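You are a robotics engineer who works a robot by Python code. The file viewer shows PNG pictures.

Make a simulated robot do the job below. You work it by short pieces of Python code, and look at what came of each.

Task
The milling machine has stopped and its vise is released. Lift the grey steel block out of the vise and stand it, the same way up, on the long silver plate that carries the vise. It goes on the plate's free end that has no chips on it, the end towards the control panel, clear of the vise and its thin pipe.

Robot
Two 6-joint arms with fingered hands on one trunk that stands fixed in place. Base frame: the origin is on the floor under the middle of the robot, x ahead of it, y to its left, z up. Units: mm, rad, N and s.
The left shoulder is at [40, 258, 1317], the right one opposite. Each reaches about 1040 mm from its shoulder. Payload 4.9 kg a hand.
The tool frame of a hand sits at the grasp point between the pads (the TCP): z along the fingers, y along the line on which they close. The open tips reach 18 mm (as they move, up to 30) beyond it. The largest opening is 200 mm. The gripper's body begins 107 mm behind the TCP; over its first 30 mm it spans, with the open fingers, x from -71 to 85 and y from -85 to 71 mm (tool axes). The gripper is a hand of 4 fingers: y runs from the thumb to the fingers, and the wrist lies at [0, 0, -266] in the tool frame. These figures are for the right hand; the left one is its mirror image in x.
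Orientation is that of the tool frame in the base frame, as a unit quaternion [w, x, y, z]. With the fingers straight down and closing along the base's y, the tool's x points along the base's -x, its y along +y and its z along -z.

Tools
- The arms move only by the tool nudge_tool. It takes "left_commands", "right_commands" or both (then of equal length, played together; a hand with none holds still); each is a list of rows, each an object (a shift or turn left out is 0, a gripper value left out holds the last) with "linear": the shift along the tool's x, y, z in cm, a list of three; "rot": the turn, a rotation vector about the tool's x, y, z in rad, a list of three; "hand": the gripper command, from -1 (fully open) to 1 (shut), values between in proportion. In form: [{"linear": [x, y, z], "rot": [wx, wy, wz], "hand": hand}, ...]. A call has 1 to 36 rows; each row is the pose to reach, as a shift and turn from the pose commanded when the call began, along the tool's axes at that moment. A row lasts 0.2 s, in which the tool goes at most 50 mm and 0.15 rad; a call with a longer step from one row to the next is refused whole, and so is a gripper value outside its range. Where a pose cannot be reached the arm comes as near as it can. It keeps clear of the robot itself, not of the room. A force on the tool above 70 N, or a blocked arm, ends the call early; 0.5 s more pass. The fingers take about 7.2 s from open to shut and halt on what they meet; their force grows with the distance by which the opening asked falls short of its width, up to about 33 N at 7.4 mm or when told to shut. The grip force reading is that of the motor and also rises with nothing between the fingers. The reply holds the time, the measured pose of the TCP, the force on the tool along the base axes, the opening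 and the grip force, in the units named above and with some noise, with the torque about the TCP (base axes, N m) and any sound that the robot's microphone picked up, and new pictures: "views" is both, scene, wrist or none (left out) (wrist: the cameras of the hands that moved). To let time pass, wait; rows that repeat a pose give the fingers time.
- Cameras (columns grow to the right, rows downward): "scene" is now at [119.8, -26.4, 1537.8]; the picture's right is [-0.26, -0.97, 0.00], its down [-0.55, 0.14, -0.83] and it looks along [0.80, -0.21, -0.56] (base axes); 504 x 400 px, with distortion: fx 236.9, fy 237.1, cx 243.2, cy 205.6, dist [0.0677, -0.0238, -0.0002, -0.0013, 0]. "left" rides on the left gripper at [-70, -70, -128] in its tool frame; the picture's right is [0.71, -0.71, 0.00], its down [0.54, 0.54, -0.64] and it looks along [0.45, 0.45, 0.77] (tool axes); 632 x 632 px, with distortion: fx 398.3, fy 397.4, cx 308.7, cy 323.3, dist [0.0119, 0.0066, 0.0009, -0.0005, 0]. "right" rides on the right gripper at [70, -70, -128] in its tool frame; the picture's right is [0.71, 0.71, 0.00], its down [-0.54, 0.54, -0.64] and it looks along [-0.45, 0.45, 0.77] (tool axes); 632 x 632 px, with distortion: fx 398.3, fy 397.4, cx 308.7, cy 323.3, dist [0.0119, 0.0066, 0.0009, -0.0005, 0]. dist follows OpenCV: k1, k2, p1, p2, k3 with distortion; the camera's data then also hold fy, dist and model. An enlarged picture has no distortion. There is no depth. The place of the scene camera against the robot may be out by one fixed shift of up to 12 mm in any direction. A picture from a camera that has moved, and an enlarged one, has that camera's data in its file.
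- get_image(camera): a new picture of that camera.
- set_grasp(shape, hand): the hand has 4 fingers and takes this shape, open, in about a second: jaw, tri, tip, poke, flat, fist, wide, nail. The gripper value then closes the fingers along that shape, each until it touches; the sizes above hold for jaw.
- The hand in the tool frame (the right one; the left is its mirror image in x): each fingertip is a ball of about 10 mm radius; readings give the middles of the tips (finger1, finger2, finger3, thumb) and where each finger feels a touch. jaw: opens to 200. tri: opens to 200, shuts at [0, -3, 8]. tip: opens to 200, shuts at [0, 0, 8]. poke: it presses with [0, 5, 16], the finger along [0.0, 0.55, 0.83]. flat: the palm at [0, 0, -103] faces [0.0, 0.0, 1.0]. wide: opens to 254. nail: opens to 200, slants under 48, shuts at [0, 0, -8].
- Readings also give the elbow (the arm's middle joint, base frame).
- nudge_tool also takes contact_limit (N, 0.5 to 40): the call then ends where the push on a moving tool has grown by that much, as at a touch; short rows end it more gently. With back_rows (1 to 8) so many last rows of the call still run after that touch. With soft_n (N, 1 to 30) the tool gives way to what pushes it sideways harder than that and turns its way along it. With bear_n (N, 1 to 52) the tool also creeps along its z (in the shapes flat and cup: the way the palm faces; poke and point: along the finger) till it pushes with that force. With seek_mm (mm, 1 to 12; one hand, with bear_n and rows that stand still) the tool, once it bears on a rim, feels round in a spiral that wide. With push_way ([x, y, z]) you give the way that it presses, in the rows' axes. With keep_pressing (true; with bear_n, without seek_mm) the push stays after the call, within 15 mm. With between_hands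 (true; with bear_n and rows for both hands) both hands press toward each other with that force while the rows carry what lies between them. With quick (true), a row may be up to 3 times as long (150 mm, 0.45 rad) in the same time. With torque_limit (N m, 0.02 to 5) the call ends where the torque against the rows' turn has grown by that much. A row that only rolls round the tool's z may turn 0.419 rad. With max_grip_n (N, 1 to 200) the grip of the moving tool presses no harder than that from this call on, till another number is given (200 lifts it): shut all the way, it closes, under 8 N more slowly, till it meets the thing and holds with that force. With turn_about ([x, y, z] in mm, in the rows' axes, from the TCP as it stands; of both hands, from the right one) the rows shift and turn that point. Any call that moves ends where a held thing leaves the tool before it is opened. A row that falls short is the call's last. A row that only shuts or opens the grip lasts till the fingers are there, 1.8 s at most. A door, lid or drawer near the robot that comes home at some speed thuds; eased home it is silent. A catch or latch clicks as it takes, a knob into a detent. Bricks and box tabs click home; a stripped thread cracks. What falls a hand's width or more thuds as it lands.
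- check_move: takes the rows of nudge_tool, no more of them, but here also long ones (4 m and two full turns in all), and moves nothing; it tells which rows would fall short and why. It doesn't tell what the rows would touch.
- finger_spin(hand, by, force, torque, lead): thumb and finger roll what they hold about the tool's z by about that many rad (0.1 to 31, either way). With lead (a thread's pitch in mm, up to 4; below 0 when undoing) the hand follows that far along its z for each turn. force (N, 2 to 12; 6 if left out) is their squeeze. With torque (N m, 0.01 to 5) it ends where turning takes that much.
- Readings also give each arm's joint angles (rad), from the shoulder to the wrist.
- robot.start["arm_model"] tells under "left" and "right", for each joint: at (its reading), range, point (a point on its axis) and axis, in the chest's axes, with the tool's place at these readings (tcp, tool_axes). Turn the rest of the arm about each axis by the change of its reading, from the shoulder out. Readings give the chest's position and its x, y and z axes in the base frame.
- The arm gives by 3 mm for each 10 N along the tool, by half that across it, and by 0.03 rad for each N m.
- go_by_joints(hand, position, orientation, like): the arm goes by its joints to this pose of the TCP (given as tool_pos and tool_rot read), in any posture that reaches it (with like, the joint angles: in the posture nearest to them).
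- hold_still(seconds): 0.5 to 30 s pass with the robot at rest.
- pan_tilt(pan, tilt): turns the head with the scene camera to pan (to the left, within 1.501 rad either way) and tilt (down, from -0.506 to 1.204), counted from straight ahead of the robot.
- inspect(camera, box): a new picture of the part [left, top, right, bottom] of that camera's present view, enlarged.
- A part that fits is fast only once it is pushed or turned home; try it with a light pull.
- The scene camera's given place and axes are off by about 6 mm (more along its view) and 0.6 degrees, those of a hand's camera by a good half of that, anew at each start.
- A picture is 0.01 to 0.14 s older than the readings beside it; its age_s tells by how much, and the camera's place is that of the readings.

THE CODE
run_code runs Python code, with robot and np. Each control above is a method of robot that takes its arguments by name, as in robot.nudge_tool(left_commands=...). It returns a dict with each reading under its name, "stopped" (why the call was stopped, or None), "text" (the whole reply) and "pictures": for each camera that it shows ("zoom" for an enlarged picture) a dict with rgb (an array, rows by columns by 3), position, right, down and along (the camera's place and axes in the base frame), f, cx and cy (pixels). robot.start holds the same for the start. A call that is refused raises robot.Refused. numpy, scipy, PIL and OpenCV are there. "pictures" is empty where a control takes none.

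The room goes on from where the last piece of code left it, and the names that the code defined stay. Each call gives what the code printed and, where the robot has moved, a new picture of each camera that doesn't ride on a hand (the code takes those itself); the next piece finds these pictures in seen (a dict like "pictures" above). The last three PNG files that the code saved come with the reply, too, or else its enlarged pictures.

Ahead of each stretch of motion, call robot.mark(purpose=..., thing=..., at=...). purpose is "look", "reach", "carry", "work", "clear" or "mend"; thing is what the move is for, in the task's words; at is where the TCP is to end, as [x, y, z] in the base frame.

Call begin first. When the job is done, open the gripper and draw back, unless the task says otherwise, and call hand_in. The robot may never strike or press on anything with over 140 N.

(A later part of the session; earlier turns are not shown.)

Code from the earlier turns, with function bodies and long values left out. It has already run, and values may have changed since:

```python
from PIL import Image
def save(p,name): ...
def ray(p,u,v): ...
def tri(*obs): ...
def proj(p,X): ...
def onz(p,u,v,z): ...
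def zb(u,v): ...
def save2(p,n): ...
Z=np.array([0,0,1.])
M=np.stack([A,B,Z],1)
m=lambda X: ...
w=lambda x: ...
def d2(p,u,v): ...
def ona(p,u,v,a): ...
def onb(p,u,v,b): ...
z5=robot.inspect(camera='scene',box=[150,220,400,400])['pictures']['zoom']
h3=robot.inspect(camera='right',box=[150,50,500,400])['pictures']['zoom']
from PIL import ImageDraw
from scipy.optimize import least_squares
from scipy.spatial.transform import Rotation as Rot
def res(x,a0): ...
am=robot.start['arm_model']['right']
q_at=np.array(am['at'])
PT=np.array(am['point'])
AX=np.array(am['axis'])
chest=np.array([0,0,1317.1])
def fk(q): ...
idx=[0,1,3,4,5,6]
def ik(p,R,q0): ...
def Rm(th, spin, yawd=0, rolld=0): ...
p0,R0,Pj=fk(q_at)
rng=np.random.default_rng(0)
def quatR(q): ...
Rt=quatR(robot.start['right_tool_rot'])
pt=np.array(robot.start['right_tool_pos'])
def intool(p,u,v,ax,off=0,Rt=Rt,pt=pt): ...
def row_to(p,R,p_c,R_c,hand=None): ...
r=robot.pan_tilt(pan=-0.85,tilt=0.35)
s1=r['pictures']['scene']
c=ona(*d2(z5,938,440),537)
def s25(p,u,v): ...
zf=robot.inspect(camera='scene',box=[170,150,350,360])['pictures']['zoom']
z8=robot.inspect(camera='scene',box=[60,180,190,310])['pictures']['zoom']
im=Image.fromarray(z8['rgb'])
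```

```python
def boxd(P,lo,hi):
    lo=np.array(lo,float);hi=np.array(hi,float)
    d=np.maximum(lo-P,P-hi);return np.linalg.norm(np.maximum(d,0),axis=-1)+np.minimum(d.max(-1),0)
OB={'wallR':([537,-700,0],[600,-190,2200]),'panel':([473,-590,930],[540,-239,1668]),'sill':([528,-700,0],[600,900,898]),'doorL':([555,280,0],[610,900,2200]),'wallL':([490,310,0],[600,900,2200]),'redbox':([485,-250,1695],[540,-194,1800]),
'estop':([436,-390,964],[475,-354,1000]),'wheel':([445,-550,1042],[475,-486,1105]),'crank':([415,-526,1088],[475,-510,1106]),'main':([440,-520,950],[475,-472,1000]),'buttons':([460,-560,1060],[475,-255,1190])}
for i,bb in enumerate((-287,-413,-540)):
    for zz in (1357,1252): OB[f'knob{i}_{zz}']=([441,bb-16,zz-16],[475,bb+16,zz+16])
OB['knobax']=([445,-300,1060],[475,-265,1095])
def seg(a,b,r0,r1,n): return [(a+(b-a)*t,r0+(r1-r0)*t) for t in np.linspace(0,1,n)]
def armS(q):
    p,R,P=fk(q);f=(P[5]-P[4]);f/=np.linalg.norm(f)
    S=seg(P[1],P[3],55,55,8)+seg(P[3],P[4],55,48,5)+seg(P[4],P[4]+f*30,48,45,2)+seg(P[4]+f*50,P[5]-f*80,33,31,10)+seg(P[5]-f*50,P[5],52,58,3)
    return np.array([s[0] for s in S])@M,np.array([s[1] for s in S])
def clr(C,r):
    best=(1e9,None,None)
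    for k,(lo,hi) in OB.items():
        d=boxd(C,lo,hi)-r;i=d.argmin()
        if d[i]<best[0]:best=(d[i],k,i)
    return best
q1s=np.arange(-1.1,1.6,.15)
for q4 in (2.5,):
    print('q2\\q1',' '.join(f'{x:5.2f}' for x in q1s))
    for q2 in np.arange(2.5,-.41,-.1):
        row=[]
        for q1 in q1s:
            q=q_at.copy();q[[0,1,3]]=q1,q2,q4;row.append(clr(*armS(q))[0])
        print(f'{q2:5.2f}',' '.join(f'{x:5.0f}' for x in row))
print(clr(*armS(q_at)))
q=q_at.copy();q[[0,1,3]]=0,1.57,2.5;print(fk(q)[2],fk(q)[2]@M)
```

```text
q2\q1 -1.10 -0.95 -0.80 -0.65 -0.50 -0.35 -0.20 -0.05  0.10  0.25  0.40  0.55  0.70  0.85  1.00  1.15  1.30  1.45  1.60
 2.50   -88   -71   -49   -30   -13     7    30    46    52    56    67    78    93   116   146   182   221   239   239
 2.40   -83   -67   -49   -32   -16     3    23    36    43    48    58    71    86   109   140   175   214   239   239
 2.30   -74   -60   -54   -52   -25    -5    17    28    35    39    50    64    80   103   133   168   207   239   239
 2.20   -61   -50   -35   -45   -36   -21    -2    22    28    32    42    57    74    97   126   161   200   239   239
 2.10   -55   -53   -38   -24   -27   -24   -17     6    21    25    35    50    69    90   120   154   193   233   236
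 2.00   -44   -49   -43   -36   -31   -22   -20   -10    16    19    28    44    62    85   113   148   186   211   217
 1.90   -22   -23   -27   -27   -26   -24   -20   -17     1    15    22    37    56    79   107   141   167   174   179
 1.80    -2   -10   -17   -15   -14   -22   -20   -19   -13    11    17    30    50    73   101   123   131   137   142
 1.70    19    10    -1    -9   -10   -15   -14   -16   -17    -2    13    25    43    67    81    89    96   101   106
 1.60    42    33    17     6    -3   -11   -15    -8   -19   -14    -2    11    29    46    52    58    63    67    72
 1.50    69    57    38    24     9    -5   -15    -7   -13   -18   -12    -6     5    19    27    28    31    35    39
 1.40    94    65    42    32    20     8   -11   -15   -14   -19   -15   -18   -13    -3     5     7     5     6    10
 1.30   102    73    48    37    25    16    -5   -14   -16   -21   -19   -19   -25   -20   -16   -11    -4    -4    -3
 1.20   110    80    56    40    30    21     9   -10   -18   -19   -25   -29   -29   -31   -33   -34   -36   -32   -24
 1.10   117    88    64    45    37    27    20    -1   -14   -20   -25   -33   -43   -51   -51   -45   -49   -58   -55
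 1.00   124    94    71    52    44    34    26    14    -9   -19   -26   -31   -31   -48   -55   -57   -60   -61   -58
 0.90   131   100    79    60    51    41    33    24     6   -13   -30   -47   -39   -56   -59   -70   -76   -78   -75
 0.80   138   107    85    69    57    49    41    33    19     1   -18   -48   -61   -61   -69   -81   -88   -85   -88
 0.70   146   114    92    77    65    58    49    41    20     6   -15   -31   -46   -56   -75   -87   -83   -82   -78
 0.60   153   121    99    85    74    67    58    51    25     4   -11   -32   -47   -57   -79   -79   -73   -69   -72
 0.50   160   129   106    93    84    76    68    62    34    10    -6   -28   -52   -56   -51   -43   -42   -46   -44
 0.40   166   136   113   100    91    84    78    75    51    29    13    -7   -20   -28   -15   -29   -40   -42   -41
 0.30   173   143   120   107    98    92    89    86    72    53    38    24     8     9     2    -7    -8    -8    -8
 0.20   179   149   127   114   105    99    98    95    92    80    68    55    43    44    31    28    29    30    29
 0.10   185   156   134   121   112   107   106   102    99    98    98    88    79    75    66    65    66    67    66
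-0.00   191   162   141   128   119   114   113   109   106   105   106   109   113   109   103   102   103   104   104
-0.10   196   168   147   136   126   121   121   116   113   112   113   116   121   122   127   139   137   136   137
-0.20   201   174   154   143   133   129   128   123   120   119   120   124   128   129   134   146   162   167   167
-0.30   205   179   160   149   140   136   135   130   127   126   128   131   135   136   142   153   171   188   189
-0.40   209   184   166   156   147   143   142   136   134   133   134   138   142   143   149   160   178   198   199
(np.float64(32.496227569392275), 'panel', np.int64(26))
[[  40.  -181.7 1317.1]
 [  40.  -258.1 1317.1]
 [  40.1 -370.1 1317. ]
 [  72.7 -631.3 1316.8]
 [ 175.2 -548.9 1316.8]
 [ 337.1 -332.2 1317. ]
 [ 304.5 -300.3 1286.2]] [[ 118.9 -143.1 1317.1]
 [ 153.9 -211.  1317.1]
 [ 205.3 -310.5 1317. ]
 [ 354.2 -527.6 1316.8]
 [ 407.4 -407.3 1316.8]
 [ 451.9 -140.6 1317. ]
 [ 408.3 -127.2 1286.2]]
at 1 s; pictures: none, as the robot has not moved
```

```python
q1s=np.arange(1.3,2.96,.15)
for q4 in (2.45,2.0):
    print('q2\\q1',' '.join(f'{x:5.2f}' for x in q1s))
    for q2 in np.arange(1.7,-.11,-.15):
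        row=[]
        for q1 in q1s:
            q=q_at.copy();q[[0,1,3]]=q1,q2,q4;row.append(clr(*armS(q))[0])
        print(f'{q2:5.2f}',' '.join(f'{x:5.0f}' for x in row))
for z in (880,900,920,940): print('slot',z,m(onz(*d2(z5,500,143),z)),m(onz(*d2(h3,300,1068),z)))
def finger(dirv,r,splay=False):
    b=np.array([50.,-112]);t=np.array([146.,-16]) if splay else np.array([r,8.])
    d=t-b;L=np.linalg.norm(d);n=np.array([d[1],-d[0]])/L
    bul=np.sqrt(max(136**2-L**2,0))*0.42
    k=[b,b+d*.47+n*bul,b+d*.82+n*bul*.65,t]
    k=[np.array([dirv[0]*x[0],dirv[1]*x[0],x[1]]) for x in k]
    return seg(k[0],k[1],13,14,6)+seg(k[1],k[2],14,13,5)[1:]+seg(k[2],k[3],13,10,4)[1:]
def handT(width,shape='tip'):
    r=width/2+10
    S=finger((0,1),r)+finger((0,-1),r)+finger((1,0),r,shape=='tip')+finger((-1,0),r,shape=='tip')
    for t in np.arange(0,6.28,np.pi/6): S.append((np.array([47*np.cos(t),47*np.sin(t),-126]),26))
    S+=[(np.array([0,0,-150.]),50),(np.array([0,0,-190.]),36),(np.array([0,0,-225.]),48),(np.array([76,-76,-138.]),24),(np.array([70,-70,-160.]),14)]
    return np.array([s[0] for s in S]),np.array([s[1] for s in S])
OB.update({'plate':([810,-160,998],[1020,420,1027]),'endwall':([810,-187,998],[1020,-157,1125]),'tail':([830,-290,900],[1000,-187,1115]),'visebody':([876,62,1027],[975,180,1068]),'visetop':([876,84,1027],[975,160,1096]),'jawF':([870,94,1094],[893,147,1135]),'table':([700,-260,800],[1150,500,925]),'cover':([895,-100,1368],[1000,480,2000])})
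CAP={'drill':([930,151.7,1249],[930,155,1282],6),'nose':([930,155,1290],[930,156,1296],14),'nut':([930,157,1304],[930,161,1365],23),'pipeR1':([871,82,1065],[850,50,1055],6),'pipeR2':([850,50,1055],[842,19,1032],8),'pipeL1':([868,132,1067],[855,165,1066],6),'pipeL2':([855,165,1066],[872,210,1055],6),'tool2':([930,32,1328],[930,60,1390],18)}
def capd(C,a,b,r):
    a=np.array(a,float);b=np.array(b,float);t=np.clip((C-a)@(b-a)/((b-a)@(b-a)),0,1)
    return np.linalg.norm(C-a-t[...,None]*(b-a),axis=-1)-r
def allclr(C,r,lim=40):
    o={k:(boxd(C,*v)-r).min() for k,v in OB.items()};o.update({k:(capd(C,*v)-r).min() for k,v in CAP.items()})
    return {k:round(float(v)) for k,v in sorted(o.items(),key=lambda kv:kv[1]) if v<lim}
def evalpose(g,R,width,q0=[0.95,-0.07,0,1.27,2.17,1.82,1.39],shape='tip'):
    p=np.array(g,float)-8*R[:,2];H,hr_=handT(width,shape)
    q,e=ik(w(p),M@R,q0)
    return np.round(q,2).tolist(),round(e,1),'hand',allclr(H@R.T+p,hr_),'arm',allclr(*armS(q),70)
for th in (38,45,52):
  for ro in (0,6):
    print('th',th,'roll',ro)
    print(' pick',*evalpose([916,122.5,1148],Rm(th,0,0,ro),90))
    print(' lift',*evalpose([916,114,1176],Rm(th,0,0,ro),62))
    for yw in (0,-15,-25): print(' place',yw,*evalpose([877,-65,1060],Rm(th,0,yw,ro),82))
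```

```text
q2\q1  1.30  1.45  1.60  1.75  1.90  2.05  2.20  2.35  2.50  2.65  2.80  2.95
 1.70    96   101   106   110   113   115   116   117   114   110   105    99
 1.55    47    51    55    59    64    68    73    77    80    83    86    89
 1.40     5     6    10    14    20    27    35    44    54    63    73    82
 1.25   -20   -15    -7    -1     3    11    22    36    50    65    79    94
 1.10   -52   -59   -55   -47   -24    -8     7    25    45    66    89   111
 0.95   -69   -70   -67   -60   -48   -33   -14     8    33    59    88   117
 0.80   -88   -85   -88   -81   -68   -50   -28    -3    26    58    91   126
 0.65   -84   -84   -81   -83   -80   -60   -36    -7    26    62    99   139
 0.50   -42   -46   -44   -41   -50   -60   -36    -5    31    70   112   155
 0.35   -26   -26   -26   -24   -14    -5   -11     7    42    84   128   175
 0.20    29    30    29    28    29    37    42    48    70   105   149   197
 0.05    85    85    85    84    84    88    98   100   114   141   179   223
-0.10   137   136   137   139   139   143   150   152   158   181   217   237
q2\q1  1.30  1.45  1.60  1.75  1.90  2.05  2.20  2.35  2.50  2.65  2.80  2.95
 1.70    90   101   106   110   113   115   116   117   114   110   105    99
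 1.55    43    51    55    59    64    68    73    77    80    83    86    89
 1.40     5     6    10    14    20    27    35    44    54    63    73    82
 1.25   -24   -13    -7    -1     3    11    22    36    50    65    79    94
 1.10   -57   -60   -55   -47   -24    -8     7    25    45    66    89   111
 0.95   -72   -70   -67   -60   -48   -33   -14     8    33    59    88   117
 0.80   -88   -86   -88   -81   -68   -50   -28    -3    26    58    91   126
 0.65   -75   -73   -84   -83   -80   -60   -36    -7    26    62    99   139
 0.50   -43   -46   -44   -44   -51   -60   -36    -5    31    70   112   155
 0.35   -26   -26   -26   -24   -14    -8   -11     7    42    84   128   175
 0.20    29    30    29    28    29    37    42    48    70   105   149   197
 0.05    81    68    84    84    84    88    98   100   114   141   179   223
-0.10   113   104   120   139   139   143   150   152   158   181   217   237
slot 880 [813.4  65.4 880. ] [807.6  50.3 880. ]
slot 900 [792.3  64.4 900. ] [791.1  39.9 900. ]
slot 920 [771.2  63.3 920. ] [774.7  29.4 920. ]
slot 940 [750.   62.3 940. ] [758.2  18.9 940. ]
th 38 roll 0
 pick [0.86, -0.09, 0.0, 1.36, 2.16, 1.67, 1.46] 0.0 hand {'nose': 9, 'nut': 9, 'plate': 11, 'drill': 12, 'jawF': 27} arm {}
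 lift [0.9, -0.08, 0.0, 1.38, 2.15, 1.74, 1.41] 0.0 hand {'nut': 6, 'nose': 15, 'drill': 26, 'jawF': 38, 'plate': 39} arm {}
 place 0 [0.45, 0.33, 0.0, 1.78, 2.56, 1.69, 1.5] 0.0 hand {'endwall': 1, 'plate': 23, 'pipeR2': 24, 'table': 25, 'tail': 31, 'pipeR1': 32} arm {'wallR': -1, 'panel': 0, 'buttons': 12, 'knobax': 13}
 place -15 [0.52, 0.16, 0.0, 1.69, 2.18, 1.79, 1.6] 0.0 hand {'endwall': 16, 'plate': 23, 'table': 25, 'pipeR2': 27, 'pipeR1': 30, 'visebody': 39} arm {'wallR': 48, 'panel': 59}
 place -25 [0.59, 0.08, 0.0, 1.6, 1.96, 1.86, 1.69] 0.0 hand {'plate': 23, 'endwall': 24, 'table': 25, 'pipeR2': 30, 'pipeR1': 32, 'visebody': 35} arm {}
th 38 roll 6
 pick [0.84, -0.06, 0.0, 1.4, 2.26, 1.66, 1.53] 0.0 hand {'plate': 11, 'nut': 20, 'nose': 21, 'drill': 25, 'jawF': 26, 'visetop': 39} arm {}
 lift [0.88, -0.05, 0.0, 1.42, 2.25, 1.72, 1.48] 0.0 hand {'nut': 20, 'nose': 28, 'drill': 38, 'jawF': 38, 'plate': 39} arm {}
 place 0 [0.42, 0.39, 0.0, 1.8, 2.69, 1.64, 1.62] 0.0 hand {'endwall': -3, 'plate': 18, 'table': 25, 'tail': 27, 'pipeR2': 30, 'pipeR1': 37} arm {'panel': -19, 'wallR': -12, 'buttons': -10, 'knobax': -7, 'estop': 62}
 place -15 [0.5, 0.21, 0.0, 1.73, 2.29, 1.76, 1.7] 0.0 hand {'endwall': 13, 'plate': 18, 'table': 25, 'pipeR2': 35, 'pipeR1': 37} arm {'wallR': 34, 'panel': 43, 'buttons': 54, 'knobax': 57}
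 place -25 [0.55, 0.11, 0.0, 1.65, 2.06, 1.82, 1.78] 0.0 hand {'plate': 18, 'endwall': 23, 'table': 25, 'pipeR2': 37, 'pipeR1': 39} arm {'wallR': 65}
th 45 roll 0
 pick [0.95, -0.07, 0.0, 1.27, 2.17, 1.82, 1.39] 0.0 hand {'nose': 9, 'nut': 10, 'drill': 11, 'jawF': 27, 'plate': 28} arm {}
 lift [0.99, -0.05, 0.0, 1.28, 2.16, 1.88, 1.34] 0.0 hand {'nut': 6, 'nose': 14, 'drill': 25, 'jawF': 38} arm {}
 place 0 [0.53, 0.33, 0.0, 1.72, 2.55, 1.86, 1.39] 0.0 hand {'endwall': 1, 'plate': 23, 'pipeR2': 26, 'tail': 31, 'pipeR1': 33, 'table': 39} arm {'wallR': -13, 'panel': -4, 'buttons': 6, 'knobax': 7}
 place -15 [0.6, 0.19, 0.0, 1.64, 2.2, 1.96, 1.5] 0.0 hand {'endwall': 15, 'plate': 23, 'pipeR2': 32, 'pipeR1': 34, 'table': 39} arm {'wallR': 34, 'panel': 46, 'buttons': 56, 'knobax': 59}
 place -25 [0.66, 0.12, 0.0, 1.55, 2.0, 2.01, 1.59] 0.0 hand {'plate': 23, 'endwall': 24, 'pipeR2': 36, 'pipeR1': 38, 'visebody': 39, 'table': 39} arm {'wallR': 60}
th 45 roll 6
 pick [0.92, -0.03, 0.0, 1.32, 2.28, 1.8, 1.45] 0.0 hand {'nut': 21, 'nose': 21, 'drill': 24, 'jawF': 26, 'plate': 28, 'visetop': 39} arm {}
 lift [0.96, -0.02, 0.0, 1.33, 2.27, 1.87, 1.41] 0.0 hand {'nut': 19, 'nose': 27, 'drill': 37, 'jawF': 38} arm {}
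 place 0 [0.51, 0.4, 0.0, 1.74, 2.7, 1.81, 1.51] 0.0 hand {'endwall': -4, 'plate': 18, 'tail': 26, 'pipeR2': 32, 'pipeR1': 38, 'table': 39} arm {'wallR': -30, 'panel': -22, 'buttons': -18, 'knobax': -14, 'estop': 62}
 place -15 [0.57, 0.24, 0.0, 1.68, 2.33, 1.92, 1.61] 0.0 hand {'endwall': 11, 'plate': 18, 'pipeR2': 38, 'table': 39} arm {'wallR': 16, 'panel': 29, 'buttons': 37, 'knobax': 41}
 place -25 [0.62, 0.16, 0.0, 1.61, 2.11, 1.97, 1.69] 0.0 hand {'plate': 18, 'endwall': 22, 'table': 39} arm {'wallR': 47, 'panel': 58, 'buttons': 69}
th 52 roll 0
 pick [1.04, -0.04, 0.0, 1.15, 2.19, 1.94, 1.34] 0.0 hand {'nose': 11, 'drill': 11, 'nut': 12, 'jawF': 27} arm {}
 lift [1.08, -0.03, 0.0, 1.16, 2.17, 2.0, 1.29] 0.0 hand {'nut': 7, 'nose': 14, 'drill': 24, 'cover': 36, 'jawF': 38} arm {}
 place 0 [0.62, 0.33, 0.0, 1.64, 2.52, 2.02, 1.28] 0.0 hand {'endwall': 1, 'plate': 23, 'pipeR2': 28, 'tail': 31, 'pipeR1': 34} arm {'wallR': -22, 'panel': -6, 'buttons': 2, 'knobax': 5}
 place -15 [0.68, 0.22, 0.0, 1.57, 2.21, 2.11, 1.41] 0.0 hand {'endwall': 13, 'plate': 23, 'pipeR2': 36, 'pipeR1': 38} arm {'wallR': 21, 'panel': 36, 'buttons': 44, 'knobax': 48}
 place -25 [0.72, 0.16, 0.0, 1.49, 2.03, 2.16, 1.51] 0.0 hand {'endwall': 23, 'plate': 23} arm {'wallR': 44, 'panel': 58, 'buttons': 67}
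th 52 roll 6
 pick [1.01, -0.01, 0.0, 1.21, 2.3, 1.93, 1.39] 0.0 hand {'nut': 22, 'nose': 22, 'drill': 24, 'jawF': 26, 'visetop': 39} arm {}
 lift [1.05, 0.01, 0.0, 1.22, 2.28, 1.99, 1.34] 0.0 hand {'nut': 19, 'nose': 26, 'drill': 36, 'cover': 37, 'jawF': 38, 'tool2': 38} arm {}
 place 0 [0.59, 0.4, 0.0, 1.66, 2.69, 1.96, 1.4] 0.0 hand {'endwall': -4, 'plate': 18, 'tail': 26, 'pipeR2': 34, 'pipeR1': 40} arm {'wallR': -36, 'panel': -29, 'buttons': -21, 'knobax': -16}
 place -15 [0.64, 0.27, 0.0, 1.61, 2.36, 2.06, 1.52] 0.0 hand {'endwall': 9, 'plate': 18} arm {'wallR': 2, 'panel': 15, 'buttons': 25, 'knobax': 27}
 place -25 [0.68, 0.2, 0.0, 1.55, 2.16, 2.11, 1.61] 0.0 hand {'plate': 18, 'endwall': 20} arm {'wallR': 28, 'panel': 43, 'buttons': 50, 'knobax': 54}
at 1 s; pictures: none, as the robot has not moved
```

```python
import time
from scipy.interpolate import BSpline
OB['lintel']=([490,-700,1735],[620,900,2400])
AXn=AX/np.maximum(np.linalg.norm(AX,axis=1,keepdims=True),1e-9)
TA=np.array(am['tool_axes']).T;TC=np.array(am['tcp'])
def fkv(Q):
    n=len(Q);R=np.tile(np.eye(3),(n,1,1));t=np.zeros((n,3));P=[]
    for i in range(7):
        P.append(R@PT[i]+t+chest)
        if i!=2:
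            Ri=Rot.from_rotvec(np.outer(Q[:,i]-q_at[i],AXn[i])).as_matrix()
            t=np.einsum('nij,nj->ni',R,PT[i]-Ri@PT[i])+t;R=R@Ri
    return R@TC+t+chest,R@TA,np.stack(P,1)
Hj,Hjr=handT(200,'jaw');sel=[i for i in range(len(Hj)) if i>=64 or (i<52 and i%13 in (5,12)) or (52<=i<64 and i%2==0)];Hj=Hj[sel];Hjr=Hjr[sel]
room=['wallR','panel','sill','doorL','wallL','redbox','lintel','cover']
RB=[OB[k] for k in room]+[([438,-560,950],[475,-265,1378])]
def geom(Q):
    p,R,P=fkv(Q);f=P[:,5]-P[:,4];f/=np.linalg.norm(f,axis=1,keepdims=True)
    Ar=np.stack([P[:,1]+(P[:,3]-P[:,1])*t for t in (0,.3,.6,.8,1)]+[(P[:,3]+P[:,4])/2,P[:,4],P[:,4]+f*80,P[:,4]+f*150,P[:,5]-f*50,P[:,5]],1)
    ar=np.array([70,60,55,55,58,54,48,33,32,52,58.])
    H=np.einsum('nij,kj->nki',R,Hj)+p[:,None]
    C=np.concatenate([Ar,H],1);r=np.r_[ar,Hjr]
    droom=np.min([boxd(C@M,*b)-r for b in RB],0)
    Cs=C[:,7:];rs=r[7:]
    dself=np.minimum(np.linalg.norm(Cs-[20,-10,1580],axis=-1)-135,boxd(Cs,[-140,-190,0],[130,190,1440]))-rs
    dha=(np.linalg.norm(H[:,:,None]-Ar[:,None,:7],axis=-1)-Hjr[:,None]-ar[:7]).min(2)
    return p,R,P,droom,dself,dha,C
Rg=Rm(45,0,0,6)
g=np.array([916,122.5,1148.])
pre=g-8*Rg[:,2]+np.array([-200,-15,70.])
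q_pre,e=ik(w(pre),M@Rg,[0.95,-0.07,0,1.27,2.17,1.82,1.39]);print(np.round(q_pre,2).tolist(),e)
K=10;N=70
kn=np.r_[[0]*3,np.linspace(0,1,K-2),[1]*3];ts=np.linspace(0,1,N);Bm=BSpline.design_matrix(ts,kn,3).toarray()
init=np.array([[0.8,2.45,2.4,-1.1,1.7,1.9],[1.4,2.3,2.45,-1.0,1.8,1.9],[2.2,1.9,2.45,-.3,1.8,1.8],[2.8,1.3,2.45,.3,1.8,1.7],[2.8,.6,2.45,.8,1.8,1.6],[2.3,.0,2.45,1.2,1.8,1.5],[1.4,-.1,2.4,1.6,1.9,1.4],[.8,-.1,2.2,1.9,2.2,1.3]])
def cps(x):
    c=np.zeros((K,7));c[0]=q_at;c[-1]=q_pre;c[1:-1][:,idx]=x.reshape(K-2,6);return c
want=np.minimum(22+ts*250,50)[:,None]
def cost(x):
    Q=Bm@cps(x);p,R,P,dr_,ds,dh,C=geom(Q)
    dp=np.diff(p,axis=0);dR=np.diff(R,axis=0).reshape(N-1,-1)
    return np.r_[dp.ravel(),120*dR.ravel(),150*np.diff(Q,axis=0).ravel(),4*np.diff(p,2,axis=0).ravel(),800*np.diff(Q,2,axis=0).ravel(),6*np.maximum(want-dr_,0).ravel(),4*np.maximum(55-ds,0).ravel(),4*np.maximum(55-dh,0).ravel()]
lo=np.tile([-1,-.3,1.2,-2.7,0.8,-2.8],K-2);hi=np.tile([3.1,2.5,2.42,2.7,2.25,2.8],K-2)
t0=time.time();s=least_squares(cost,np.clip(init.ravel(),lo+1e-3,hi-1e-3),bounds=(lo,hi),max_nfev=60);print(time.time()-t0,s.cost)
xs=s.x;Q=Bm@cps(xs);p,R,P,dr_,ds,dh,C=geom(Q)
print('len',np.linalg.norm(np.diff(p,axis=0),axis=1).sum())
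for i in range(0,N,3): print(i,np.round(Q[i,idx],2).tolist(),p[i].round(),m(p[i]).round(),np.round(R[i][:,2],2).tolist(),round(dr_[i].min()),round(ds[i].min()),round(dh[i].min()))
print(C.reshape(-1,3).min(0),C.reshape(-1,3).max(0))
```

```text
[0.71, -0.39, 0.0, 1.96, 1.6, 2.33, 0.9] 5.53877083963701e-13
3.981506586074829 549432.1183744214
len 2654.4548720628754
0 [0.5, 2.45, 2.32, -1.14, 1.76, 1.91] [ 297. -338. 1303.] [ 419. -164. 1303.] [0.0, 0.0, -1.0] 3 113 83
3 [0.84, 2.41, 2.28, -1.09, 1.92, 1.95] [ 255. -321. 1391.] [ 374. -168. 1391.] [0.2, 0.11, -0.97] 44 71 54
6 [1.15, 2.33, 2.21, -1.09, 2.05, 1.93] [ 204. -316. 1468.] [ 326. -187. 1468.] [0.43, 0.22, -0.88] 50 57 59
9 [1.44, 2.22, 2.14, -1.09, 2.13, 1.88] [ 140. -314. 1525.] [ 269. -214. 1525.] [0.61, 0.35, -0.71] 96 68 75
12 [1.71, 2.1, 2.09, -1.05, 2.16, 1.82] [  68. -305. 1554.] [ 200. -239. 1554.] [0.7, 0.49, -0.52] 176 62 88
15 [1.96, 1.97, 2.07, -0.96, 2.15, 1.76] [  -5. -287. 1556.] [ 127. -258. 1556.] [0.69, 0.63, -0.37] 201 57 97
18 [2.18, 1.84, 2.06, -0.84, 2.12, 1.69] [ -76. -268. 1534.] [  55. -273. 1534.] [0.59, 0.75, -0.3] 149 73 106
21 [2.35, 1.69, 2.05, -0.69, 2.07, 1.62] [-139. -256. 1496.] [  -6. -291. 1496.] [0.46, 0.83, -0.33] 105 86 117
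24 [2.48, 1.54, 2.03, -0.54, 2.04, 1.54] [-193. -261. 1450.] [ -52. -320. 1450.] [0.3, 0.84, -0.45] 72 83 121
27 [2.56, 1.4, 2.01, -0.37, 2.02, 1.45] [-236. -286. 1410.] [ -79. -362. 1410.] [0.15, 0.77, -0.62] 51 67 126
30 [2.6, 1.26, 1.97, -0.2, 2.02, 1.35] [-270. -331. 1386.] [ -88. -418. 1386.] [0.01, 0.61, -0.79] 50 87 131
33 [2.61, 1.12, 1.94, -0.03, 2.03, 1.24] [-292. -392. 1384.] [ -80. -483. 1384.] [-0.12, 0.38, -0.92] 58 135 135
36 [2.61, 0.97, 1.92, 0.13, 2.06, 1.09] [-296. -459. 1401.] [ -53. -544. 1401.] [-0.2, 0.08, -0.98] 50 191 141
39 [2.64, 0.79, 1.94, 0.3, 2.1, 0.88] [-281. -517. 1427.] [ -12. -588. 1427.] [-0.17, -0.28, -0.94] 53 228 153
42 [2.72, 0.55, 2.03, 0.47, 2.14, 0.58] [-255. -551. 1458.] [  26. -607. 1458.] [-0.02, -0.65, -0.76] 82 200 169
45 [2.79, 0.3, 2.15, 0.64, 2.17, 0.28] [-231. -555. 1508.] [  49. -599. 1508.] [0.11, -0.92, -0.39] 130 183 170
48 [2.79, 0.07, 2.28, 0.83, 2.21, 0.09] [-208. -530. 1584.] [  59. -566. 1584.] [0.15, -0.99, 0.05] 169 118 164
51 [2.63, -0.1, 2.36, 1.05, 2.23, 0.09] [-152. -486. 1684.] [  88. -501. 1684.] [0.17, -0.9, 0.4] 174 63 162
54 [2.31, -0.2, 2.41, 1.28, 2.24, 0.29] [ -15. -432. 1780.] [ 185. -391. 1780.] [0.34, -0.73, 0.59] 153 45 163
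57 [1.84, -0.26, 2.42, 1.52, 2.25, 0.63] [ 215. -375. 1797.] [ 363. -235. 1797.] [0.64, -0.53, 0.55] 46 43 155
60 [1.28, -0.28, 2.42, 1.73, 2.25, 1.01] [ 466. -321. 1649.] [ 561.  -72. 1649.] [0.92, -0.34, 0.2] -13 107 121
63 [0.72, -0.3, 2.39, 1.88, 2.25, 1.31] [ 599. -276. 1375.] [ 659.   29. 1375.] [0.93, -0.18, -0.32] 115 168 102
66 [0.44, -0.33, 2.27, 1.87, 2.28, 1.35] [ 618. -248. 1171.] [ 663.   63. 1171.] [0.73, -0.14, -0.67] 137 177 99
69 [0.71, -0.39, 1.96, 1.6, 2.33, 0.9] [ 680. -231. 1224.] [ 710.  107. 1224.] [0.66, -0.26, -0.7] 94 252 119
[-392.6 -640.  1011.7] [ 750.9 -115.6 1875.6]
at 1 s; pictures: none, as the robot has not moved
```

```python
robot.mark(purpose='look',thing='free room for the right arm',at=pt.tolist())
r=robot.pan_tilt(pan=-1.5,tilt=0.2)
s2=r['pictures']['scene']
im=Image.fromarray(s2['rgb']).resize((1260,1000),Image.LANCZOS);dr=ImageDraw.Draw(im)
for i,rad in ((3,58),(4,48),(5,58)):
    c=Pj[i];v=c-s2['position'];D=np.linalg.norm(v);v/=D;e1=np.cross(v,Z);e1/=np.linalg.norm(e1);e2=np.cross(v,e1)
    rr=rad/np.sqrt(1-(rad/D)**2)
    dr.line([tuple(proj(s2,c+rr*(e1*np.cos(t)+e2*np.sin(t)))*2.5) for t in np.linspace(0,6.284,40)],fill='lime')
im.save('s2.png');print(s2['position'])
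```

```text
[  28.1 -110.4 1581. ]
at 3 s; pictures: scene, s2.png
```

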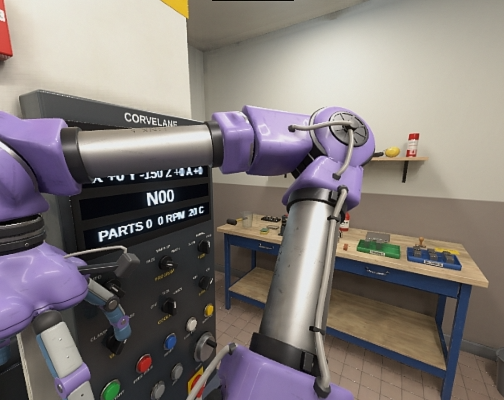

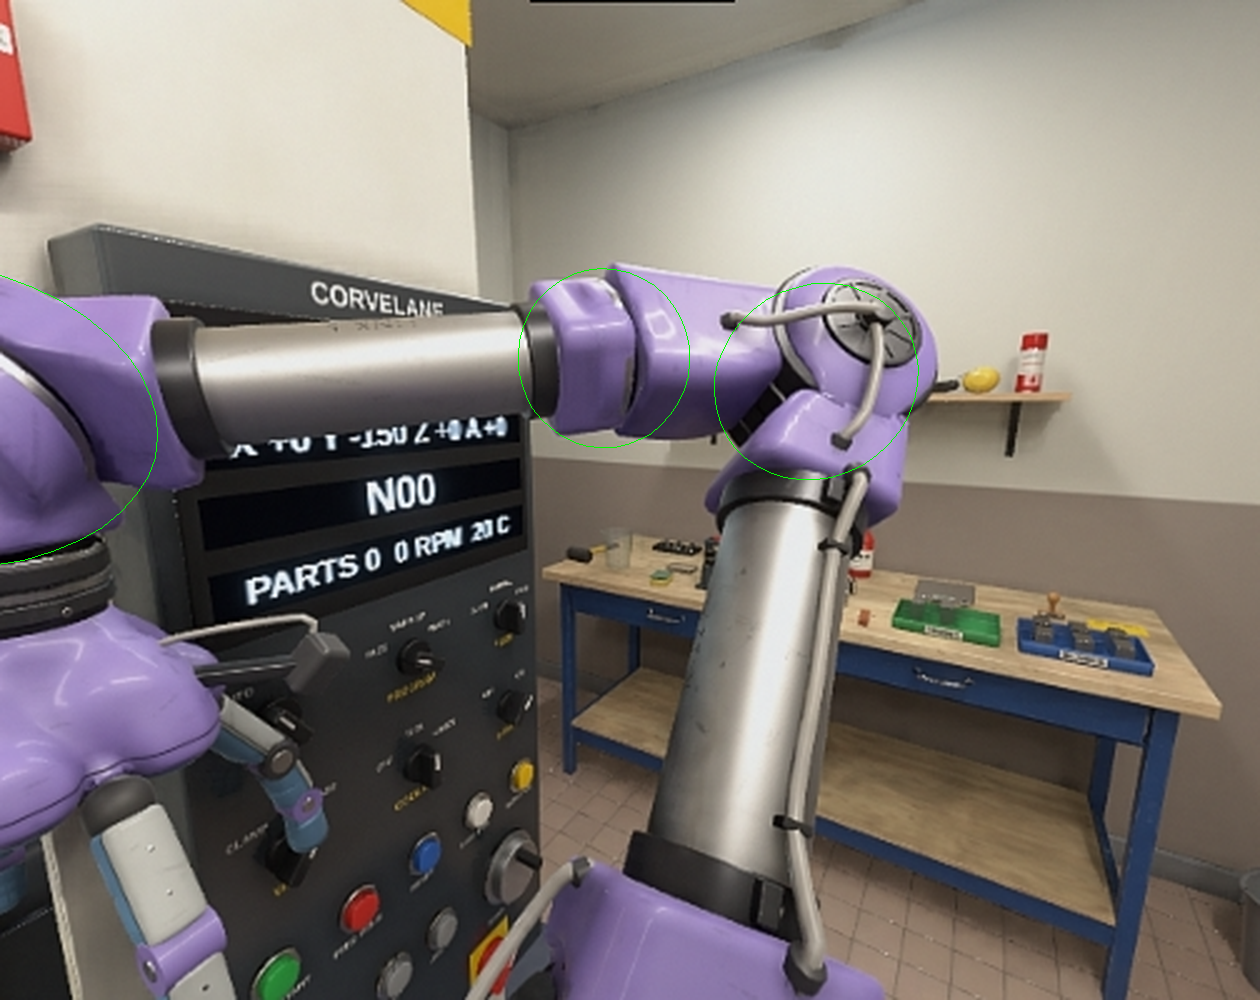

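```python
pre=g-8*Rg[:,2]+np.array([-150,-45,20.])
qa,e=ik(w(pre),M@Rg,[0.95,-0.07,0,1.27,2.17,1.82,1.39]);qb,e2=ik(w(pre),M@Rg,[0.95,-0.07,0,1.27,.18,-1.82,-.6]);print(np.round(qa,2).tolist(),np.round(qb,2).tolist(),e,e2)
want=np.minimum(3+ts*900,55)[:,None]
def cost(x):
    Q=Bm@cps(x);p,R,P,dr_,ds,dh,C=geom(Q)
    dp=np.diff(p,axis=0);dR=np.diff(R,axis=0).reshape(N-1,-1)
    sp=(np.linalg.norm(np.gradient(Q,axis=0),axis=1)/0.1+.3)[:,None]**.5
    return np.r_[dp.ravel(),120*dR.ravel(),200*np.diff(Q,axis=0).ravel(),4*np.diff(p,2,axis=0).ravel(),1000*np.diff(Q,2,axis=0).ravel(),(5*sp*np.maximum(want-dr_,0)).ravel(),(4*sp*np.maximum(55-ds,0)).ravel(),(4*sp*np.maximum(55-dh,0)).ravel()]
K=12;N=90
kn=np.r_[[0]*3,np.linspace(0,1,K-2),[1]*3];ts=np.linspace(0,1,N);Bm=BSpline.design_matrix(ts,kn,3).toarray()
want=np.minimum(3+ts*900,55)[:,None]
lo=np.tile([-1,-.28,1.0,-2.7,-2.45,-2.8],K-2);hi=np.tile([2.9,2.5,2.42,2.7,2.45,2.8],K-2)
arm0=np.array([[0.7,2.45,2.35],[1.1,2.35,2.3],[1.7,2.1,2.3],[2.4,1.7,2.3],[2.8,1.1,2.3],[2.8,.5,2.3],[2.3,.0,2.3],[1.6,-.1,2.4],[1.0,-.1,2.3],[.75,-.1,2.0]])
best=[];t0=time.time()
for k in range(14):
    q_pre=(qa,qb)[k%2];u=np.linspace(0,1,K)[1:-1,None]
    wr=q_at[4:]*(1-u)+q_pre[4:]*u+np.sin(np.pi*u)*rng.normal(0,1.3,3)*(k>1)
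    s=least_squares(cost,np.clip(np.c_[arm0,wr].ravel(),lo+1e-3,hi-1e-3),bounds=(lo,hi),max_nfev=45)
    p,R,P,dr_,ds,dh,C=geom(Bm@cps(s.x))
    rot=sum(Rot.from_matrix(R[i].T@R[i+1]).magnitude() for i in range(N-1))
    print(k,round(s.cost),round(np.linalg.norm(np.diff(p,axis=0),axis=1).sum()),round(rot,1),round(dr_[6:].min()),round(ds.min()),round(dh.min()),round(time.time()-t0))
    best.append((s.cost,k,s.x))
    if time.time()-t0>50:break
```

```text
[0.66, -0.17, 0.0, 1.91, 1.9, 2.23, 1.07] [0.66, -0.17, 0.0, 1.91, 0.35, -2.23, -0.48] 4.1810655034137417e-13 1.0245094936005467e-11
0 1162255 2537 8.1 -30 41 55 7
1 80229 2483 8.9 51 55 54 16
2 85489 2552 8.1 50 53 54 27
3 386005 2403 11.1 11 55 54 35
4 59929 1718 8.4 51 54 54 44
5 74866 2061 9.3 50 54 54 53
at 3 s; pictures: none, as the robot has not moved
```

```python
best.sort(key=lambda b:b[0]);q_pre=qa
s=least_squares(cost,best[0][2],bounds=(lo,hi),max_nfev=150);print(s.cost)
xs=s.x;Q=Bm@cps(xs);p,R,P,dr_,ds,dh,C=geom(Q)
print('len',np.linalg.norm(np.diff(p,axis=0),axis=1).sum())
for i in list(range(0,N,3))+[N-1]: print(i,np.round(Q[i,idx],2).tolist(),p[i].round(),m(p[i]).round(),np.round(R[i][:,2],2).tolist(),round(dr_[i].min()),dr_[i].argmin(),round(ds[i].min()),round(dh[i].min()))
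print(C.reshape(-1,3).min(0),C.reshape(-1,3).max(0))
```

```text
52391.26161566945
len 1685.1479731680688
0 [0.5, 2.45, 2.32, -1.14, 1.76, 1.91] [ 297. -338. 1303.] [ 419. -164. 1303.] [0.0, 0.0, -1.0] 3 14 113 83
3 [0.73, 2.35, 2.28, -1.11, 1.88, 1.92] [ 275. -319. 1364.] [ 391. -158. 1364.] [0.13, 0.14, -0.98] 34 14 83 62
6 [0.95, 2.25, 2.25, -1.1, 1.99, 1.93] [ 243. -308. 1420.] [ 358. -162. 1420.] [0.26, 0.25, -0.93] 54 17 60 55
9 [1.18, 2.16, 2.21, -1.12, 2.1, 1.93] [ 201. -304. 1466.] [ 318. -178. 1466.] [0.39, 0.33, -0.86] 73 18 55 55
12 [1.43, 2.07, 2.19, -1.15, 2.19, 1.94] [ 151. -303. 1497.] [ 273. -201. 1497.] [0.51, 0.39, -0.76] 97 18 58 55
15 [1.69, 1.98, 2.18, -1.19, 2.29, 1.93] [  96. -304. 1513.] [ 225. -226. 1513.] [0.63, 0.43, -0.65] 143 18 63 55
18 [1.94, 1.88, 2.16, -1.23, 2.36, 1.93] [  43. -304. 1517.] [ 178. -251. 1517.] [0.72, 0.47, -0.51] 168 4 54 58
21 [2.19, 1.76, 2.14, -1.25, 2.41, 1.93] [  -7. -302. 1513.] [ 133. -271. 1513.] [0.77, 0.52, -0.37] 126 4 62 64
24 [2.4, 1.61, 2.11, -1.25, 2.44, 1.93] [ -52. -297. 1505.] [  90. -288. 1505.] [0.76, 0.6, -0.27] 85 4 82 76
27 [2.57, 1.42, 2.07, -1.24, 2.45, 1.94] [ -92. -289. 1494.] [  51. -299. 1494.] [0.7, 0.67, -0.24] 55 4 58 83
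30 [2.68, 1.19, 2.03, -1.21, 2.45, 1.94] [-122. -278. 1485.] [  19. -303. 1485.] [0.61, 0.72, -0.34] 66 4 62 87
33 [2.71, 0.91, 1.98, -1.16, 2.45, 1.94] [-140. -267. 1484.] [  -2. -302. 1484.] [0.49, 0.69, -0.53] 68 4 86 92
36 [2.68, 0.62, 1.94, -1.11, 2.44, 1.92] [-147. -257. 1492.] [ -12. -296. 1492.] [0.34, 0.57, -0.75] 67 4 83 97
39 [2.58, 0.36, 1.92, -1.03, 2.4, 1.9] [-140. -252. 1508.] [  -9. -288. 1508.] [0.15, 0.38, -0.91] 59 4 78 101
42 [2.42, 0.17, 1.93, -0.92, 2.35, 1.86] [-119. -254. 1529.] [  10. -280. 1529.] [-0.08, 0.19, -0.98] 61 4 75 102
45 [2.21, 0.04, 1.95, -0.82, 2.27, 1.81] [ -86. -261. 1549.] [  44. -271. 1549.] [-0.31, 0.03, -0.95] 97 4 64 103
48 [1.98, -0.05, 1.98, -0.72, 2.19, 1.76] [ -41. -269. 1566.] [  86. -258. 1566.] [-0.53, -0.08, -0.84] 117 4 55 107
51 [1.74, -0.11, 2.01, -0.67, 2.12, 1.71] [   9. -271. 1575.] [ 133. -237. 1575.] [-0.72, -0.15, -0.68] 131 9 55 112
54 [1.5, -0.17, 2.03, -0.66, 2.07, 1.66] [  64. -267. 1577.] [ 179. -208. 1577.] [-0.86, -0.18, -0.48] 76 10 54 117
57 [1.28, -0.22, 2.01, -0.68, 2.06, 1.62] [ 123. -261. 1574.] [ 229. -175. 1574.] [-0.95, -0.2, -0.26] 54 10 55 118
60 [1.11, -0.25, 1.94, -0.69, 2.08, 1.59] [ 192. -255. 1566.] [ 287. -139. 1566.] [-0.97, -0.23, -0.04] 100 10 62 116
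63 [0.99, -0.27, 1.82, -0.69, 2.15, 1.56] [ 269. -255. 1549.] [ 356. -103. 1549.] [-0.94, -0.3, 0.14] 77 12 98 109
66 [0.91, -0.28, 1.69, -0.63, 2.23, 1.54] [ 345. -268. 1519.] [ 429.  -80. 1519.] [-0.87, -0.41, 0.27] 53 12 147 100
69 [0.88, -0.28, 1.57, -0.5, 2.31, 1.51] [ 411. -298. 1481.] [ 502.  -76. 1481.] [-0.77, -0.57, 0.3] 54 16 198 93
72 [0.89, -0.28, 1.5, -0.26, 2.37, 1.46] [ 468. -341. 1438.] [ 572.  -88. 1438.] [-0.62, -0.76, 0.2] 56 10 254 87
75 [0.9, -0.28, 1.49, 0.06, 2.4, 1.41] [ 525. -379. 1389.] [ 640.  -96. 1389.] [-0.41, -0.91, -0.01] 54 10 318 85
78 [0.91, -0.28, 1.53, 0.43, 2.41, 1.35] [ 582. -395. 1337.] [ 699.  -84. 1337.] [-0.15, -0.95, -0.26] 53 14 337 85
81 [0.88, -0.28, 1.62, 0.8, 2.38, 1.28] [ 634. -384. 1285.] [ 739.  -50. 1285.] [0.12, -0.87, -0.47] 78 14 324 89
84 [0.81, -0.27, 1.74, 1.19, 2.33, 1.2] [ 673. -353. 1239.] [ 760.   -5. 1239.] [0.37, -0.69, -0.62] 76 18 304 98
87 [0.72, -0.22, 1.85, 1.6, 2.27, 1.12] [ 701. -311. 1199.] [ 766.   45. 1199.] [0.57, -0.45, -0.69] 97 18 282 109
89 [0.66, -0.17, 1.91, 1.9, 2.23, 1.07] [ 711. -280. 1174.] [ 760.   77. 1174.] [0.66, -0.26, -0.7] 123 18 268 118
[-283.7 -631.2 1045.7] [ 781.6 -137.1 1801.8]
at 3 s; pictures: none, as the robot has not moved
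```

```python
Hjaw=handT(200,'jaw')[0][sel];Htip=handT(200,'tip')[0][sel];Htipn=handT(110,'tip')[0][sel]
def bas(K,N):
    return BSpline.design_matrix(np.linspace(0,1,N),np.r_[[0]*3,np.linspace(0,1,K-2),[1]*3],3).toarray()
N1,N2,N3=20,18,60;B1=bas(5,N1);B3=bas(10,N3)
def full(x):
    c=np.zeros((len(x)//6,7));c[:,idx]=x.reshape(-1,6);return c
def parts(x):
    c=full(x);return np.r_[[q_at],c[:4]],np.r_[c[4:],[qa]]
def path(x):
    c1,c3=parts(x);u=np.linspace(0,1,N2)[1:-1,None]
    return np.r_[B1@c1,c1[-1]*(1-u)+c3[0]*u,B3@c3]
NT=N1+N2-2+N3;iB=N1+N2-2
HH=np.array([Hjaw if i<iB else (Htip+(Htipn-Htip)*min(1,(i-iB)/30)) for i in range(NT)])
def geom(Q,HH=HH):
    p,R,P=fkv(Q);f=P[:,5]-P[:,4];f/=np.linalg.norm(f,axis=1,keepdims=True)
    Ar=np.stack([P[:,1]+(P[:,3]-P[:,1])*t for t in (0,.3,.6,.8,1)]+[(P[:,3]+P[:,4])/2,P[:,4],P[:,4]+f*80,P[:,4]+f*150,P[:,5]-f*50,P[:,5]],1)
    ar=np.array([70,60,55,55,62,54,48,33,32,52,60.])
    H=np.einsum('nij,nkj->nki',R,HH)+p[:,None]
    C=np.concatenate([Ar,H],1);r=np.r_[ar,Hjr]
    droom=np.min([boxd(C@M,*b)-r for b in RB],0)
    Cs=C[:,7:];rs=r[7:]
    dself=np.minimum(np.linalg.norm(Cs-[20,-10,1580],axis=-1)-135,boxd(Cs,[-140,-190,0],[130,190,1440]))-rs
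    dha=(np.linalg.norm(H[:,:,None]-Ar[:,None,:7],axis=-1)-Hjr[:,None]-ar[:7]).min(2)
    return p,R,P,droom,dself,dha,C
want=np.minimum(3+np.arange(NT)*10,60)[:,None];ws=np.full((NT,1),55.);ws[N1-1:iB+1]=80
def cost(x):
    Q=path(x);p,R,P,dr_,ds,dh,C=geom(Q)
    dp=np.diff(p,axis=0);dR=np.diff(R,axis=0).reshape(NT-1,-1)
    sp=(np.linalg.norm(np.gradient(Q,axis=0),axis=1)/0.1+.3)[:,None]**.5
    return np.r_[dp.ravel(),130*dR.ravel(),200*np.diff(Q,axis=0).ravel(),4*np.diff(p,2,axis=0).ravel(),1000*np.diff(Q,2,axis=0).ravel(),(5*sp*np.maximum(want-dr_,0)).ravel(),(4*sp*np.maximum(ws-ds,0)).ravel(),(4*sp*np.maximum(ws-dh,0)).ravel()]
Q0=Bm@cps(xs)
x0=Q0[[3,9,14,18,34,37,43,51,59,67,75,82,87]][:,idx].copy()
lo=np.tile([-1,-.28,1.0,-2.7,0.8,-2.8],(13,1));hi=np.tile([2.85,2.5,2.42,2.7,2.35,2.8],(13,1))
lo[3,1]=2.0;hi[4,1]=1.0
t0=time.time();s=least_squares(cost,np.clip(x0,lo+1e-3,hi-1e-3).ravel(),bounds=(lo.ravel(),hi.ravel()),max_nfev=150);print(s.cost,time.time()-t0)
x3=s.x;Q=path(x3);p,R,P,dr_,ds,dh,C=geom(Q)
print('len',np.linalg.norm(np.diff(p,axis=0),axis=1).sum(),sum(Rot.from_matrix(R[i].T@R[i+1]).magnitude() for i in range(NT-1)))
for i in sorted(set(list(range(0,NT,3))+[N1-1,iB,NT-1])): print(i,np.round(Q[i,idx],2).tolist(),p[i].round(),m(p[i]).round(),np.round(R[i][:,2],2).tolist(),round(dr_[i].min()),dr_[i].argmin(),round(ds[i].min()),round(dh[i].min()))
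print(C.reshape(-1,3).min(0),C.reshape(-1,3).max(0))
```

```text
56765.51635611068 18.41088104248047
len 1753.5516894629789 8.767462355860305
0 [0.5, 2.45, 2.32, -1.14, 1.76, 1.91] [ 297. -338. 1303.] [ 419. -164. 1303.] [0.0, 0.0, -1.0] 3 14 113 83
3 [0.82, 2.41, 2.29, -1.1, 1.86, 1.88] [ 269. -323. 1386.] [ 387. -164. 1386.] [0.23, 0.09, -0.97] 34 14 85 61
6 [1.13, 2.37, 2.26, -1.07, 1.94, 1.86] [ 222. -314. 1458.] [ 342. -177. 1458.] [0.47, 0.17, -0.87] 60 18 66 54
9 [1.45, 2.33, 2.22, -1.07, 2.0, 1.83] [ 158. -311. 1513.] [ 284. -204. 1513.] [0.68, 0.23, -0.69] 91 18 64 55
12 [1.77, 2.3, 2.19, -1.08, 2.04, 1.81] [  84. -313. 1543.] [ 218. -240. 1543.] [0.85, 0.27, -0.45] 169 18 69 60
15 [2.06, 2.24, 2.17, -1.1, 2.08, 1.78] [  12. -315. 1550.] [ 155. -275. 1550.] [0.93, 0.31, -0.2] 219 0 63 65
18 [2.28, 2.13, 2.13, -1.12, 2.11, 1.76] [ -43. -314. 1544.] [ 106. -299. 1544.] [0.92, 0.39, -0.0] 219 0 78 74
19 [2.33, 2.08, 2.12, -1.12, 2.12, 1.76] [ -57. -312. 1543.] [  93. -304. 1543.] [0.9, 0.43, 0.03] 211 4 79 78
21 [2.39, 1.95, 2.1, -1.12, 2.14, 1.76] [ -72. -305. 1540.] [  75. -304. 1540.] [0.85, 0.52, 0.04] 170 4 80 83
24 [2.48, 1.76, 2.07, -1.12, 2.18, 1.75] [ -97. -294. 1532.] [  49. -306. 1532.] [0.76, 0.65, 0.01] 116 4 85 91
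27 [2.57, 1.57, 2.04, -1.12, 2.21, 1.75] [-121. -286. 1520.] [  24. -309. 1520.] [0.67, 0.74, -0.05] 76 4 80 100
30 [2.67, 1.38, 2.01, -1.12, 2.25, 1.74] [-144. -278. 1506.] [   0. -313. 1506.] [0.59, 0.79, -0.14] 52 4 86 102
33 [2.76, 1.19, 1.98, -1.11, 2.28, 1.73] [-165. -272. 1490.] [ -22. -318. 1490.] [0.53, 0.81, -0.25] 71 4 105 99
36 [2.85, 1.0, 1.94, -1.11, 2.32, 1.73] [-185. -267. 1472.] [ -42. -322. 1472.] [0.5, 0.78, -0.37] 89 4 123 96
39 [2.81, 0.76, 1.92, -1.06, 2.34, 1.71] [-185. -261. 1471.] [ -44. -317. 1471.] [0.41, 0.68, -0.61] 89 4 98 94
42 [2.71, 0.49, 1.93, -0.99, 2.35, 1.7] [-170. -256. 1480.] [ -34. -306. 1480.] [0.27, 0.48, -0.84] 81 4 75 93
45 [2.54, 0.26, 1.96, -0.92, 2.35, 1.67] [-140. -259. 1496.] [  -6. -294. 1496.] [0.09, 0.24, -0.97] 60 4 62 93
48 [2.32, 0.09, 2.0, -0.84, 2.35, 1.65] [ -96. -270. 1514.] [  39. -284. 1514.] [-0.11, 0.04, -0.99] 76 4 56 92
51 [2.07, -0.02, 2.04, -0.77, 2.35, 1.62] [ -40. -284. 1526.] [  95. -270. 1526.] [-0.31, -0.11, -0.94] 106 4 55 91
54 [1.79, -0.1, 2.07, -0.72, 2.35, 1.59] [  22. -295. 1531.] [ 155. -252. 1531.] [-0.51, -0.22, -0.83] 133 4 55 87
57 [1.51, -0.17, 2.07, -0.68, 2.35, 1.56] [  86. -301. 1527.] [ 215. -228. 1527.] [-0.69, -0.3, -0.66] 93 10 55 89
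60 [1.27, -0.23, 2.03, -0.67, 2.35, 1.53] [ 151. -302. 1519.] [ 272. -199. 1519.] [-0.82, -0.36, -0.44] 59 10 56 90
63 [1.08, -0.26, 1.94, -0.66, 2.35, 1.48] [ 219. -296. 1512.] [ 330. -162. 1512.] [-0.9, -0.4, -0.2] 62 16 81 89
66 [0.95, -0.28, 1.81, -0.65, 2.35, 1.44] [ 292. -289. 1500.] [ 392. -123. 1500.] [-0.9, -0.43, 0.04] 74 11 132 90
69 [0.87, -0.28, 1.69, -0.59, 2.35, 1.39] [ 361. -293. 1479.] [ 455.  -95. 1479.] [-0.84, -0.5, 0.21] 59 12 188 90
72 [0.83, -0.28, 1.59, -0.44, 2.35, 1.36] [ 418. -316. 1449.] [ 516.  -89. 1449.] [-0.73, -0.63, 0.26] 60 16 243 91
75 [0.82, -0.28, 1.55, -0.21, 2.35, 1.33] [ 467. -350. 1413.] [ 576.  -97. 1413.] [-0.59, -0.78, 0.2] 61 10 298 91
78 [0.83, -0.28, 1.54, 0.06, 2.35, 1.3] [ 514. -382. 1371.] [ 632. -104. 1371.] [-0.43, -0.9, 0.04] 59 10 331 92
81 [0.83, -0.28, 1.56, 0.35, 2.35, 1.27] [ 559. -400. 1327.] [ 680.  -99. 1327.] [-0.24, -0.96, -0.15] 60 14 328 93
84 [0.82, -0.28, 1.61, 0.65, 2.34, 1.23] [ 602. -400. 1285.] [ 718.  -79. 1285.] [-0.02, -0.94, -0.35] 75 10 321 95
87 [0.8, -0.27, 1.69, 0.96, 2.33, 1.2] [ 641. -382. 1246.] [ 745.  -45. 1246.] [0.2, -0.83, -0.52] 81 18 309 99
90 [0.75, -0.26, 1.79, 1.29, 2.3, 1.15] [ 673. -350. 1213.] [ 759.   -2. 1213.] [0.41, -0.65, -0.64] 60 18 291 105
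93 [0.69, -0.22, 1.88, 1.65, 2.26, 1.1] [ 698. -309. 1188.] [ 762.   45. 1188.] [0.59, -0.42, -0.69] 68 18 275 113
95 [0.66, -0.17, 1.91, 1.9, 2.23, 1.07] [ 711. -280. 1174.] [ 760.   77. 1174.] [0.66, -0.26, -0.7] 81 18 268 118
[-317.  -631.3 1045.7] [ 787.1 -132.3 1780. ]
at 3 s; pictures: none, as the robot has not moved
```

```python
def dense(c,n=600): return bas(len(c),n)@c
def resample(Qd,dl=38,dr=.13,dq=.14,ease=.15):
    p,R,_=fkv(Qd)
    st=np.max([np.linalg.norm(np.diff(p,axis=0),axis=1)/dl,Rot.from_matrix(np.einsum('nji,njk->nik',R[:-1],R[1:])).magnitude()/dr,np.abs(np.diff(Qd,axis=0)).max(1)/dq],0)
    S=np.r_[0,np.cumsum(st)];n=int(np.ceil(S[-1]+2))
    v=np.ones(n);v[[0,-1]]=.35;v[[1,-2]]=.7;u=np.cumsum(v)/v.sum()*S[-1]
    return np.stack([np.interp(u,S,Qd[:,j]) for j in range(7)],1)
def show(r):
    P_=np.array(r['right_tool_pos']);print('stopped',r['stopped'],'t',r['t'],'tcp',P_,'m',m(P_),'q',r['right_joint angles'],'F',r['right_wrist_force'],'M',r['right_moment'],'w',r['right_grip_width'],'gf',r['right_grasp_force'])
c1,c3=parts(x3);qA=c1[-1];qB=c3[0]
Q1=resample(dense(c1));p1,R1,_=fkv(Q1)
rows1=[row_to(a,b,p0,R0) for a,b in zip(p1,R1)];print(len(rows1))
ck=robot.check_move(right_commands=rows1);print(ck['text'])
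if 'short' not in ck['text'].split('\n')[0] or 'no row' in ck['text']:
    robot.mark(purpose='look',thing='grey steel block',at=pt.tolist())
    s3=robot.pan_tilt(pan=-0.55,tilt=0.45)['pictures']['scene']
    z9=robot.inspect(camera='scene',box=[160,150,330,285])['pictures']['zoom']
    robot.mark(purpose='reach',thing='grey steel block',at=p1[-1].tolist())
    r=robot.nudge_tool(right_commands=rows1);show(r);print(np.round(qA,2).tolist(),p1[-1])
```

```text
17
every row is in reach
right fingertips at the last pose, as now bent (base frame): [[-59.0, -280.0, 1439.0], [-95.0, -215.0, 1574.0], [-39.0, -338.0, 1647.0], [-3.0, -404.0, 1512.0]]
stopped None t 8.3 tcp [ -55.4 -311.4 1543.2] m [  93.6 -302.1 1543.2] q [2.332, 2.086, 0.0, 2.126, -1.121, 2.114, 1.765] F [-0.9, 0.7, 0.9] M [0.01, -0.01, 0.0] w 199.8 gf 0.0
[2.33, 2.08, 0.0, 2.12, -1.12, 2.12, 1.76] [ -56.5 -312.5 1543. ]
at 8 s; pictures: scene, 027_zoom.png
```

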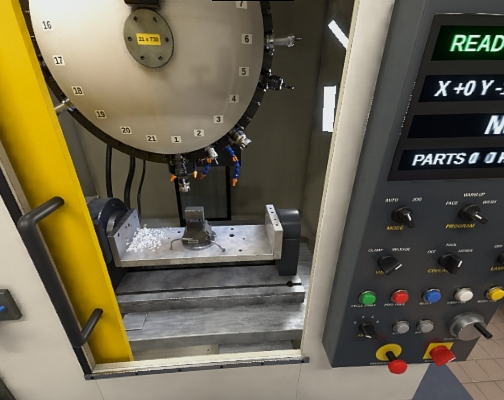

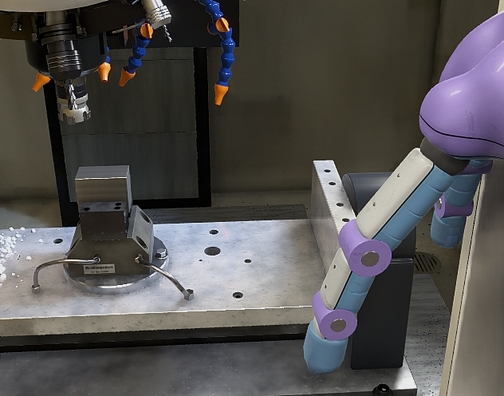

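```python
def Rquat(R):
    x,y,z,w_=Rot.from_matrix(R).as_quat();return [float(w_),float(x),float(y),float(z)]
sA=seen['scene']
zA=robot.inspect(camera='scene',box=[160,185,250,256])['pictures']['zoom']
zP0=robot.inspect(camera='scene',box=[320,180,504,390])['pictures']['zoom']
hA=robot.get_image(camera='right')['pictures']['right'];save(hA,'hA.png')
pB,RB_,_=fk(qB)
robot.mark(purpose='reach',thing='grey steel block',at=pB.tolist())
r=robot.go_by_joints(hand='right',position=pB.tolist(),orientation=Rquat(RB_),like=qB.tolist());show(r);print(np.round(qB,2).tolist(),pB);print(r['text'][:300])
r=robot.set_grasp(shape='tip',hand='right');show(r);print(r['right_fingertips'])
```

```text
stopped None t 12.3 tcp [-185.  -267.4 1471.9] m [ -41.8 -322.5 1471.9] q [2.852, 0.997, 0.0, 1.943, -1.117, 2.325, 1.726] F [-0.4, -0.2, 0.2] M [-0.01, -0.02, 0.0] w 199.8 gf 0.1
[2.85, 1.0, 0.0, 1.94, -1.11, 2.32, 1.73] [-185.  -267.2 1472.4]
t: 12.3
left_tool_pos: [328.0, 363.1, 1302.4]
left_tool_rot: [0.001, -0.002, 1.0, 0.0]
left_wrist_force: [0.2, 0.1, -0.3]
left_moment: [0.0, 0.02, 0.01]
left_grip_width: 200.1
left_grasp_force: 0.1
left_shape: jaw
left_fingertips: [[-109.9, 0.0, 8.7], [-0.2, 109.3, 7.7], [110.1, -0.2, 8.5], [0.3, -1
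stopped None t 13.2 tcp [-185.  -267.2 1472. ] m [ -41.8 -322.3 1472. ] q [2.85, 0.998, 0.0, 1.943, -1.117, 2.325, 1.726] F [0.6, 0.3, -0.5] M [0.01, 0.01, 0.03] w 199.8 gf 0.1
[[145.0, 0.0, -11.9], [0.2, 109.5, 7.9], [-144.4, 0.3, -11.8], [-0.1, -109.9, 8.0]]
at 13 s; pictures: scene, hA.png
```

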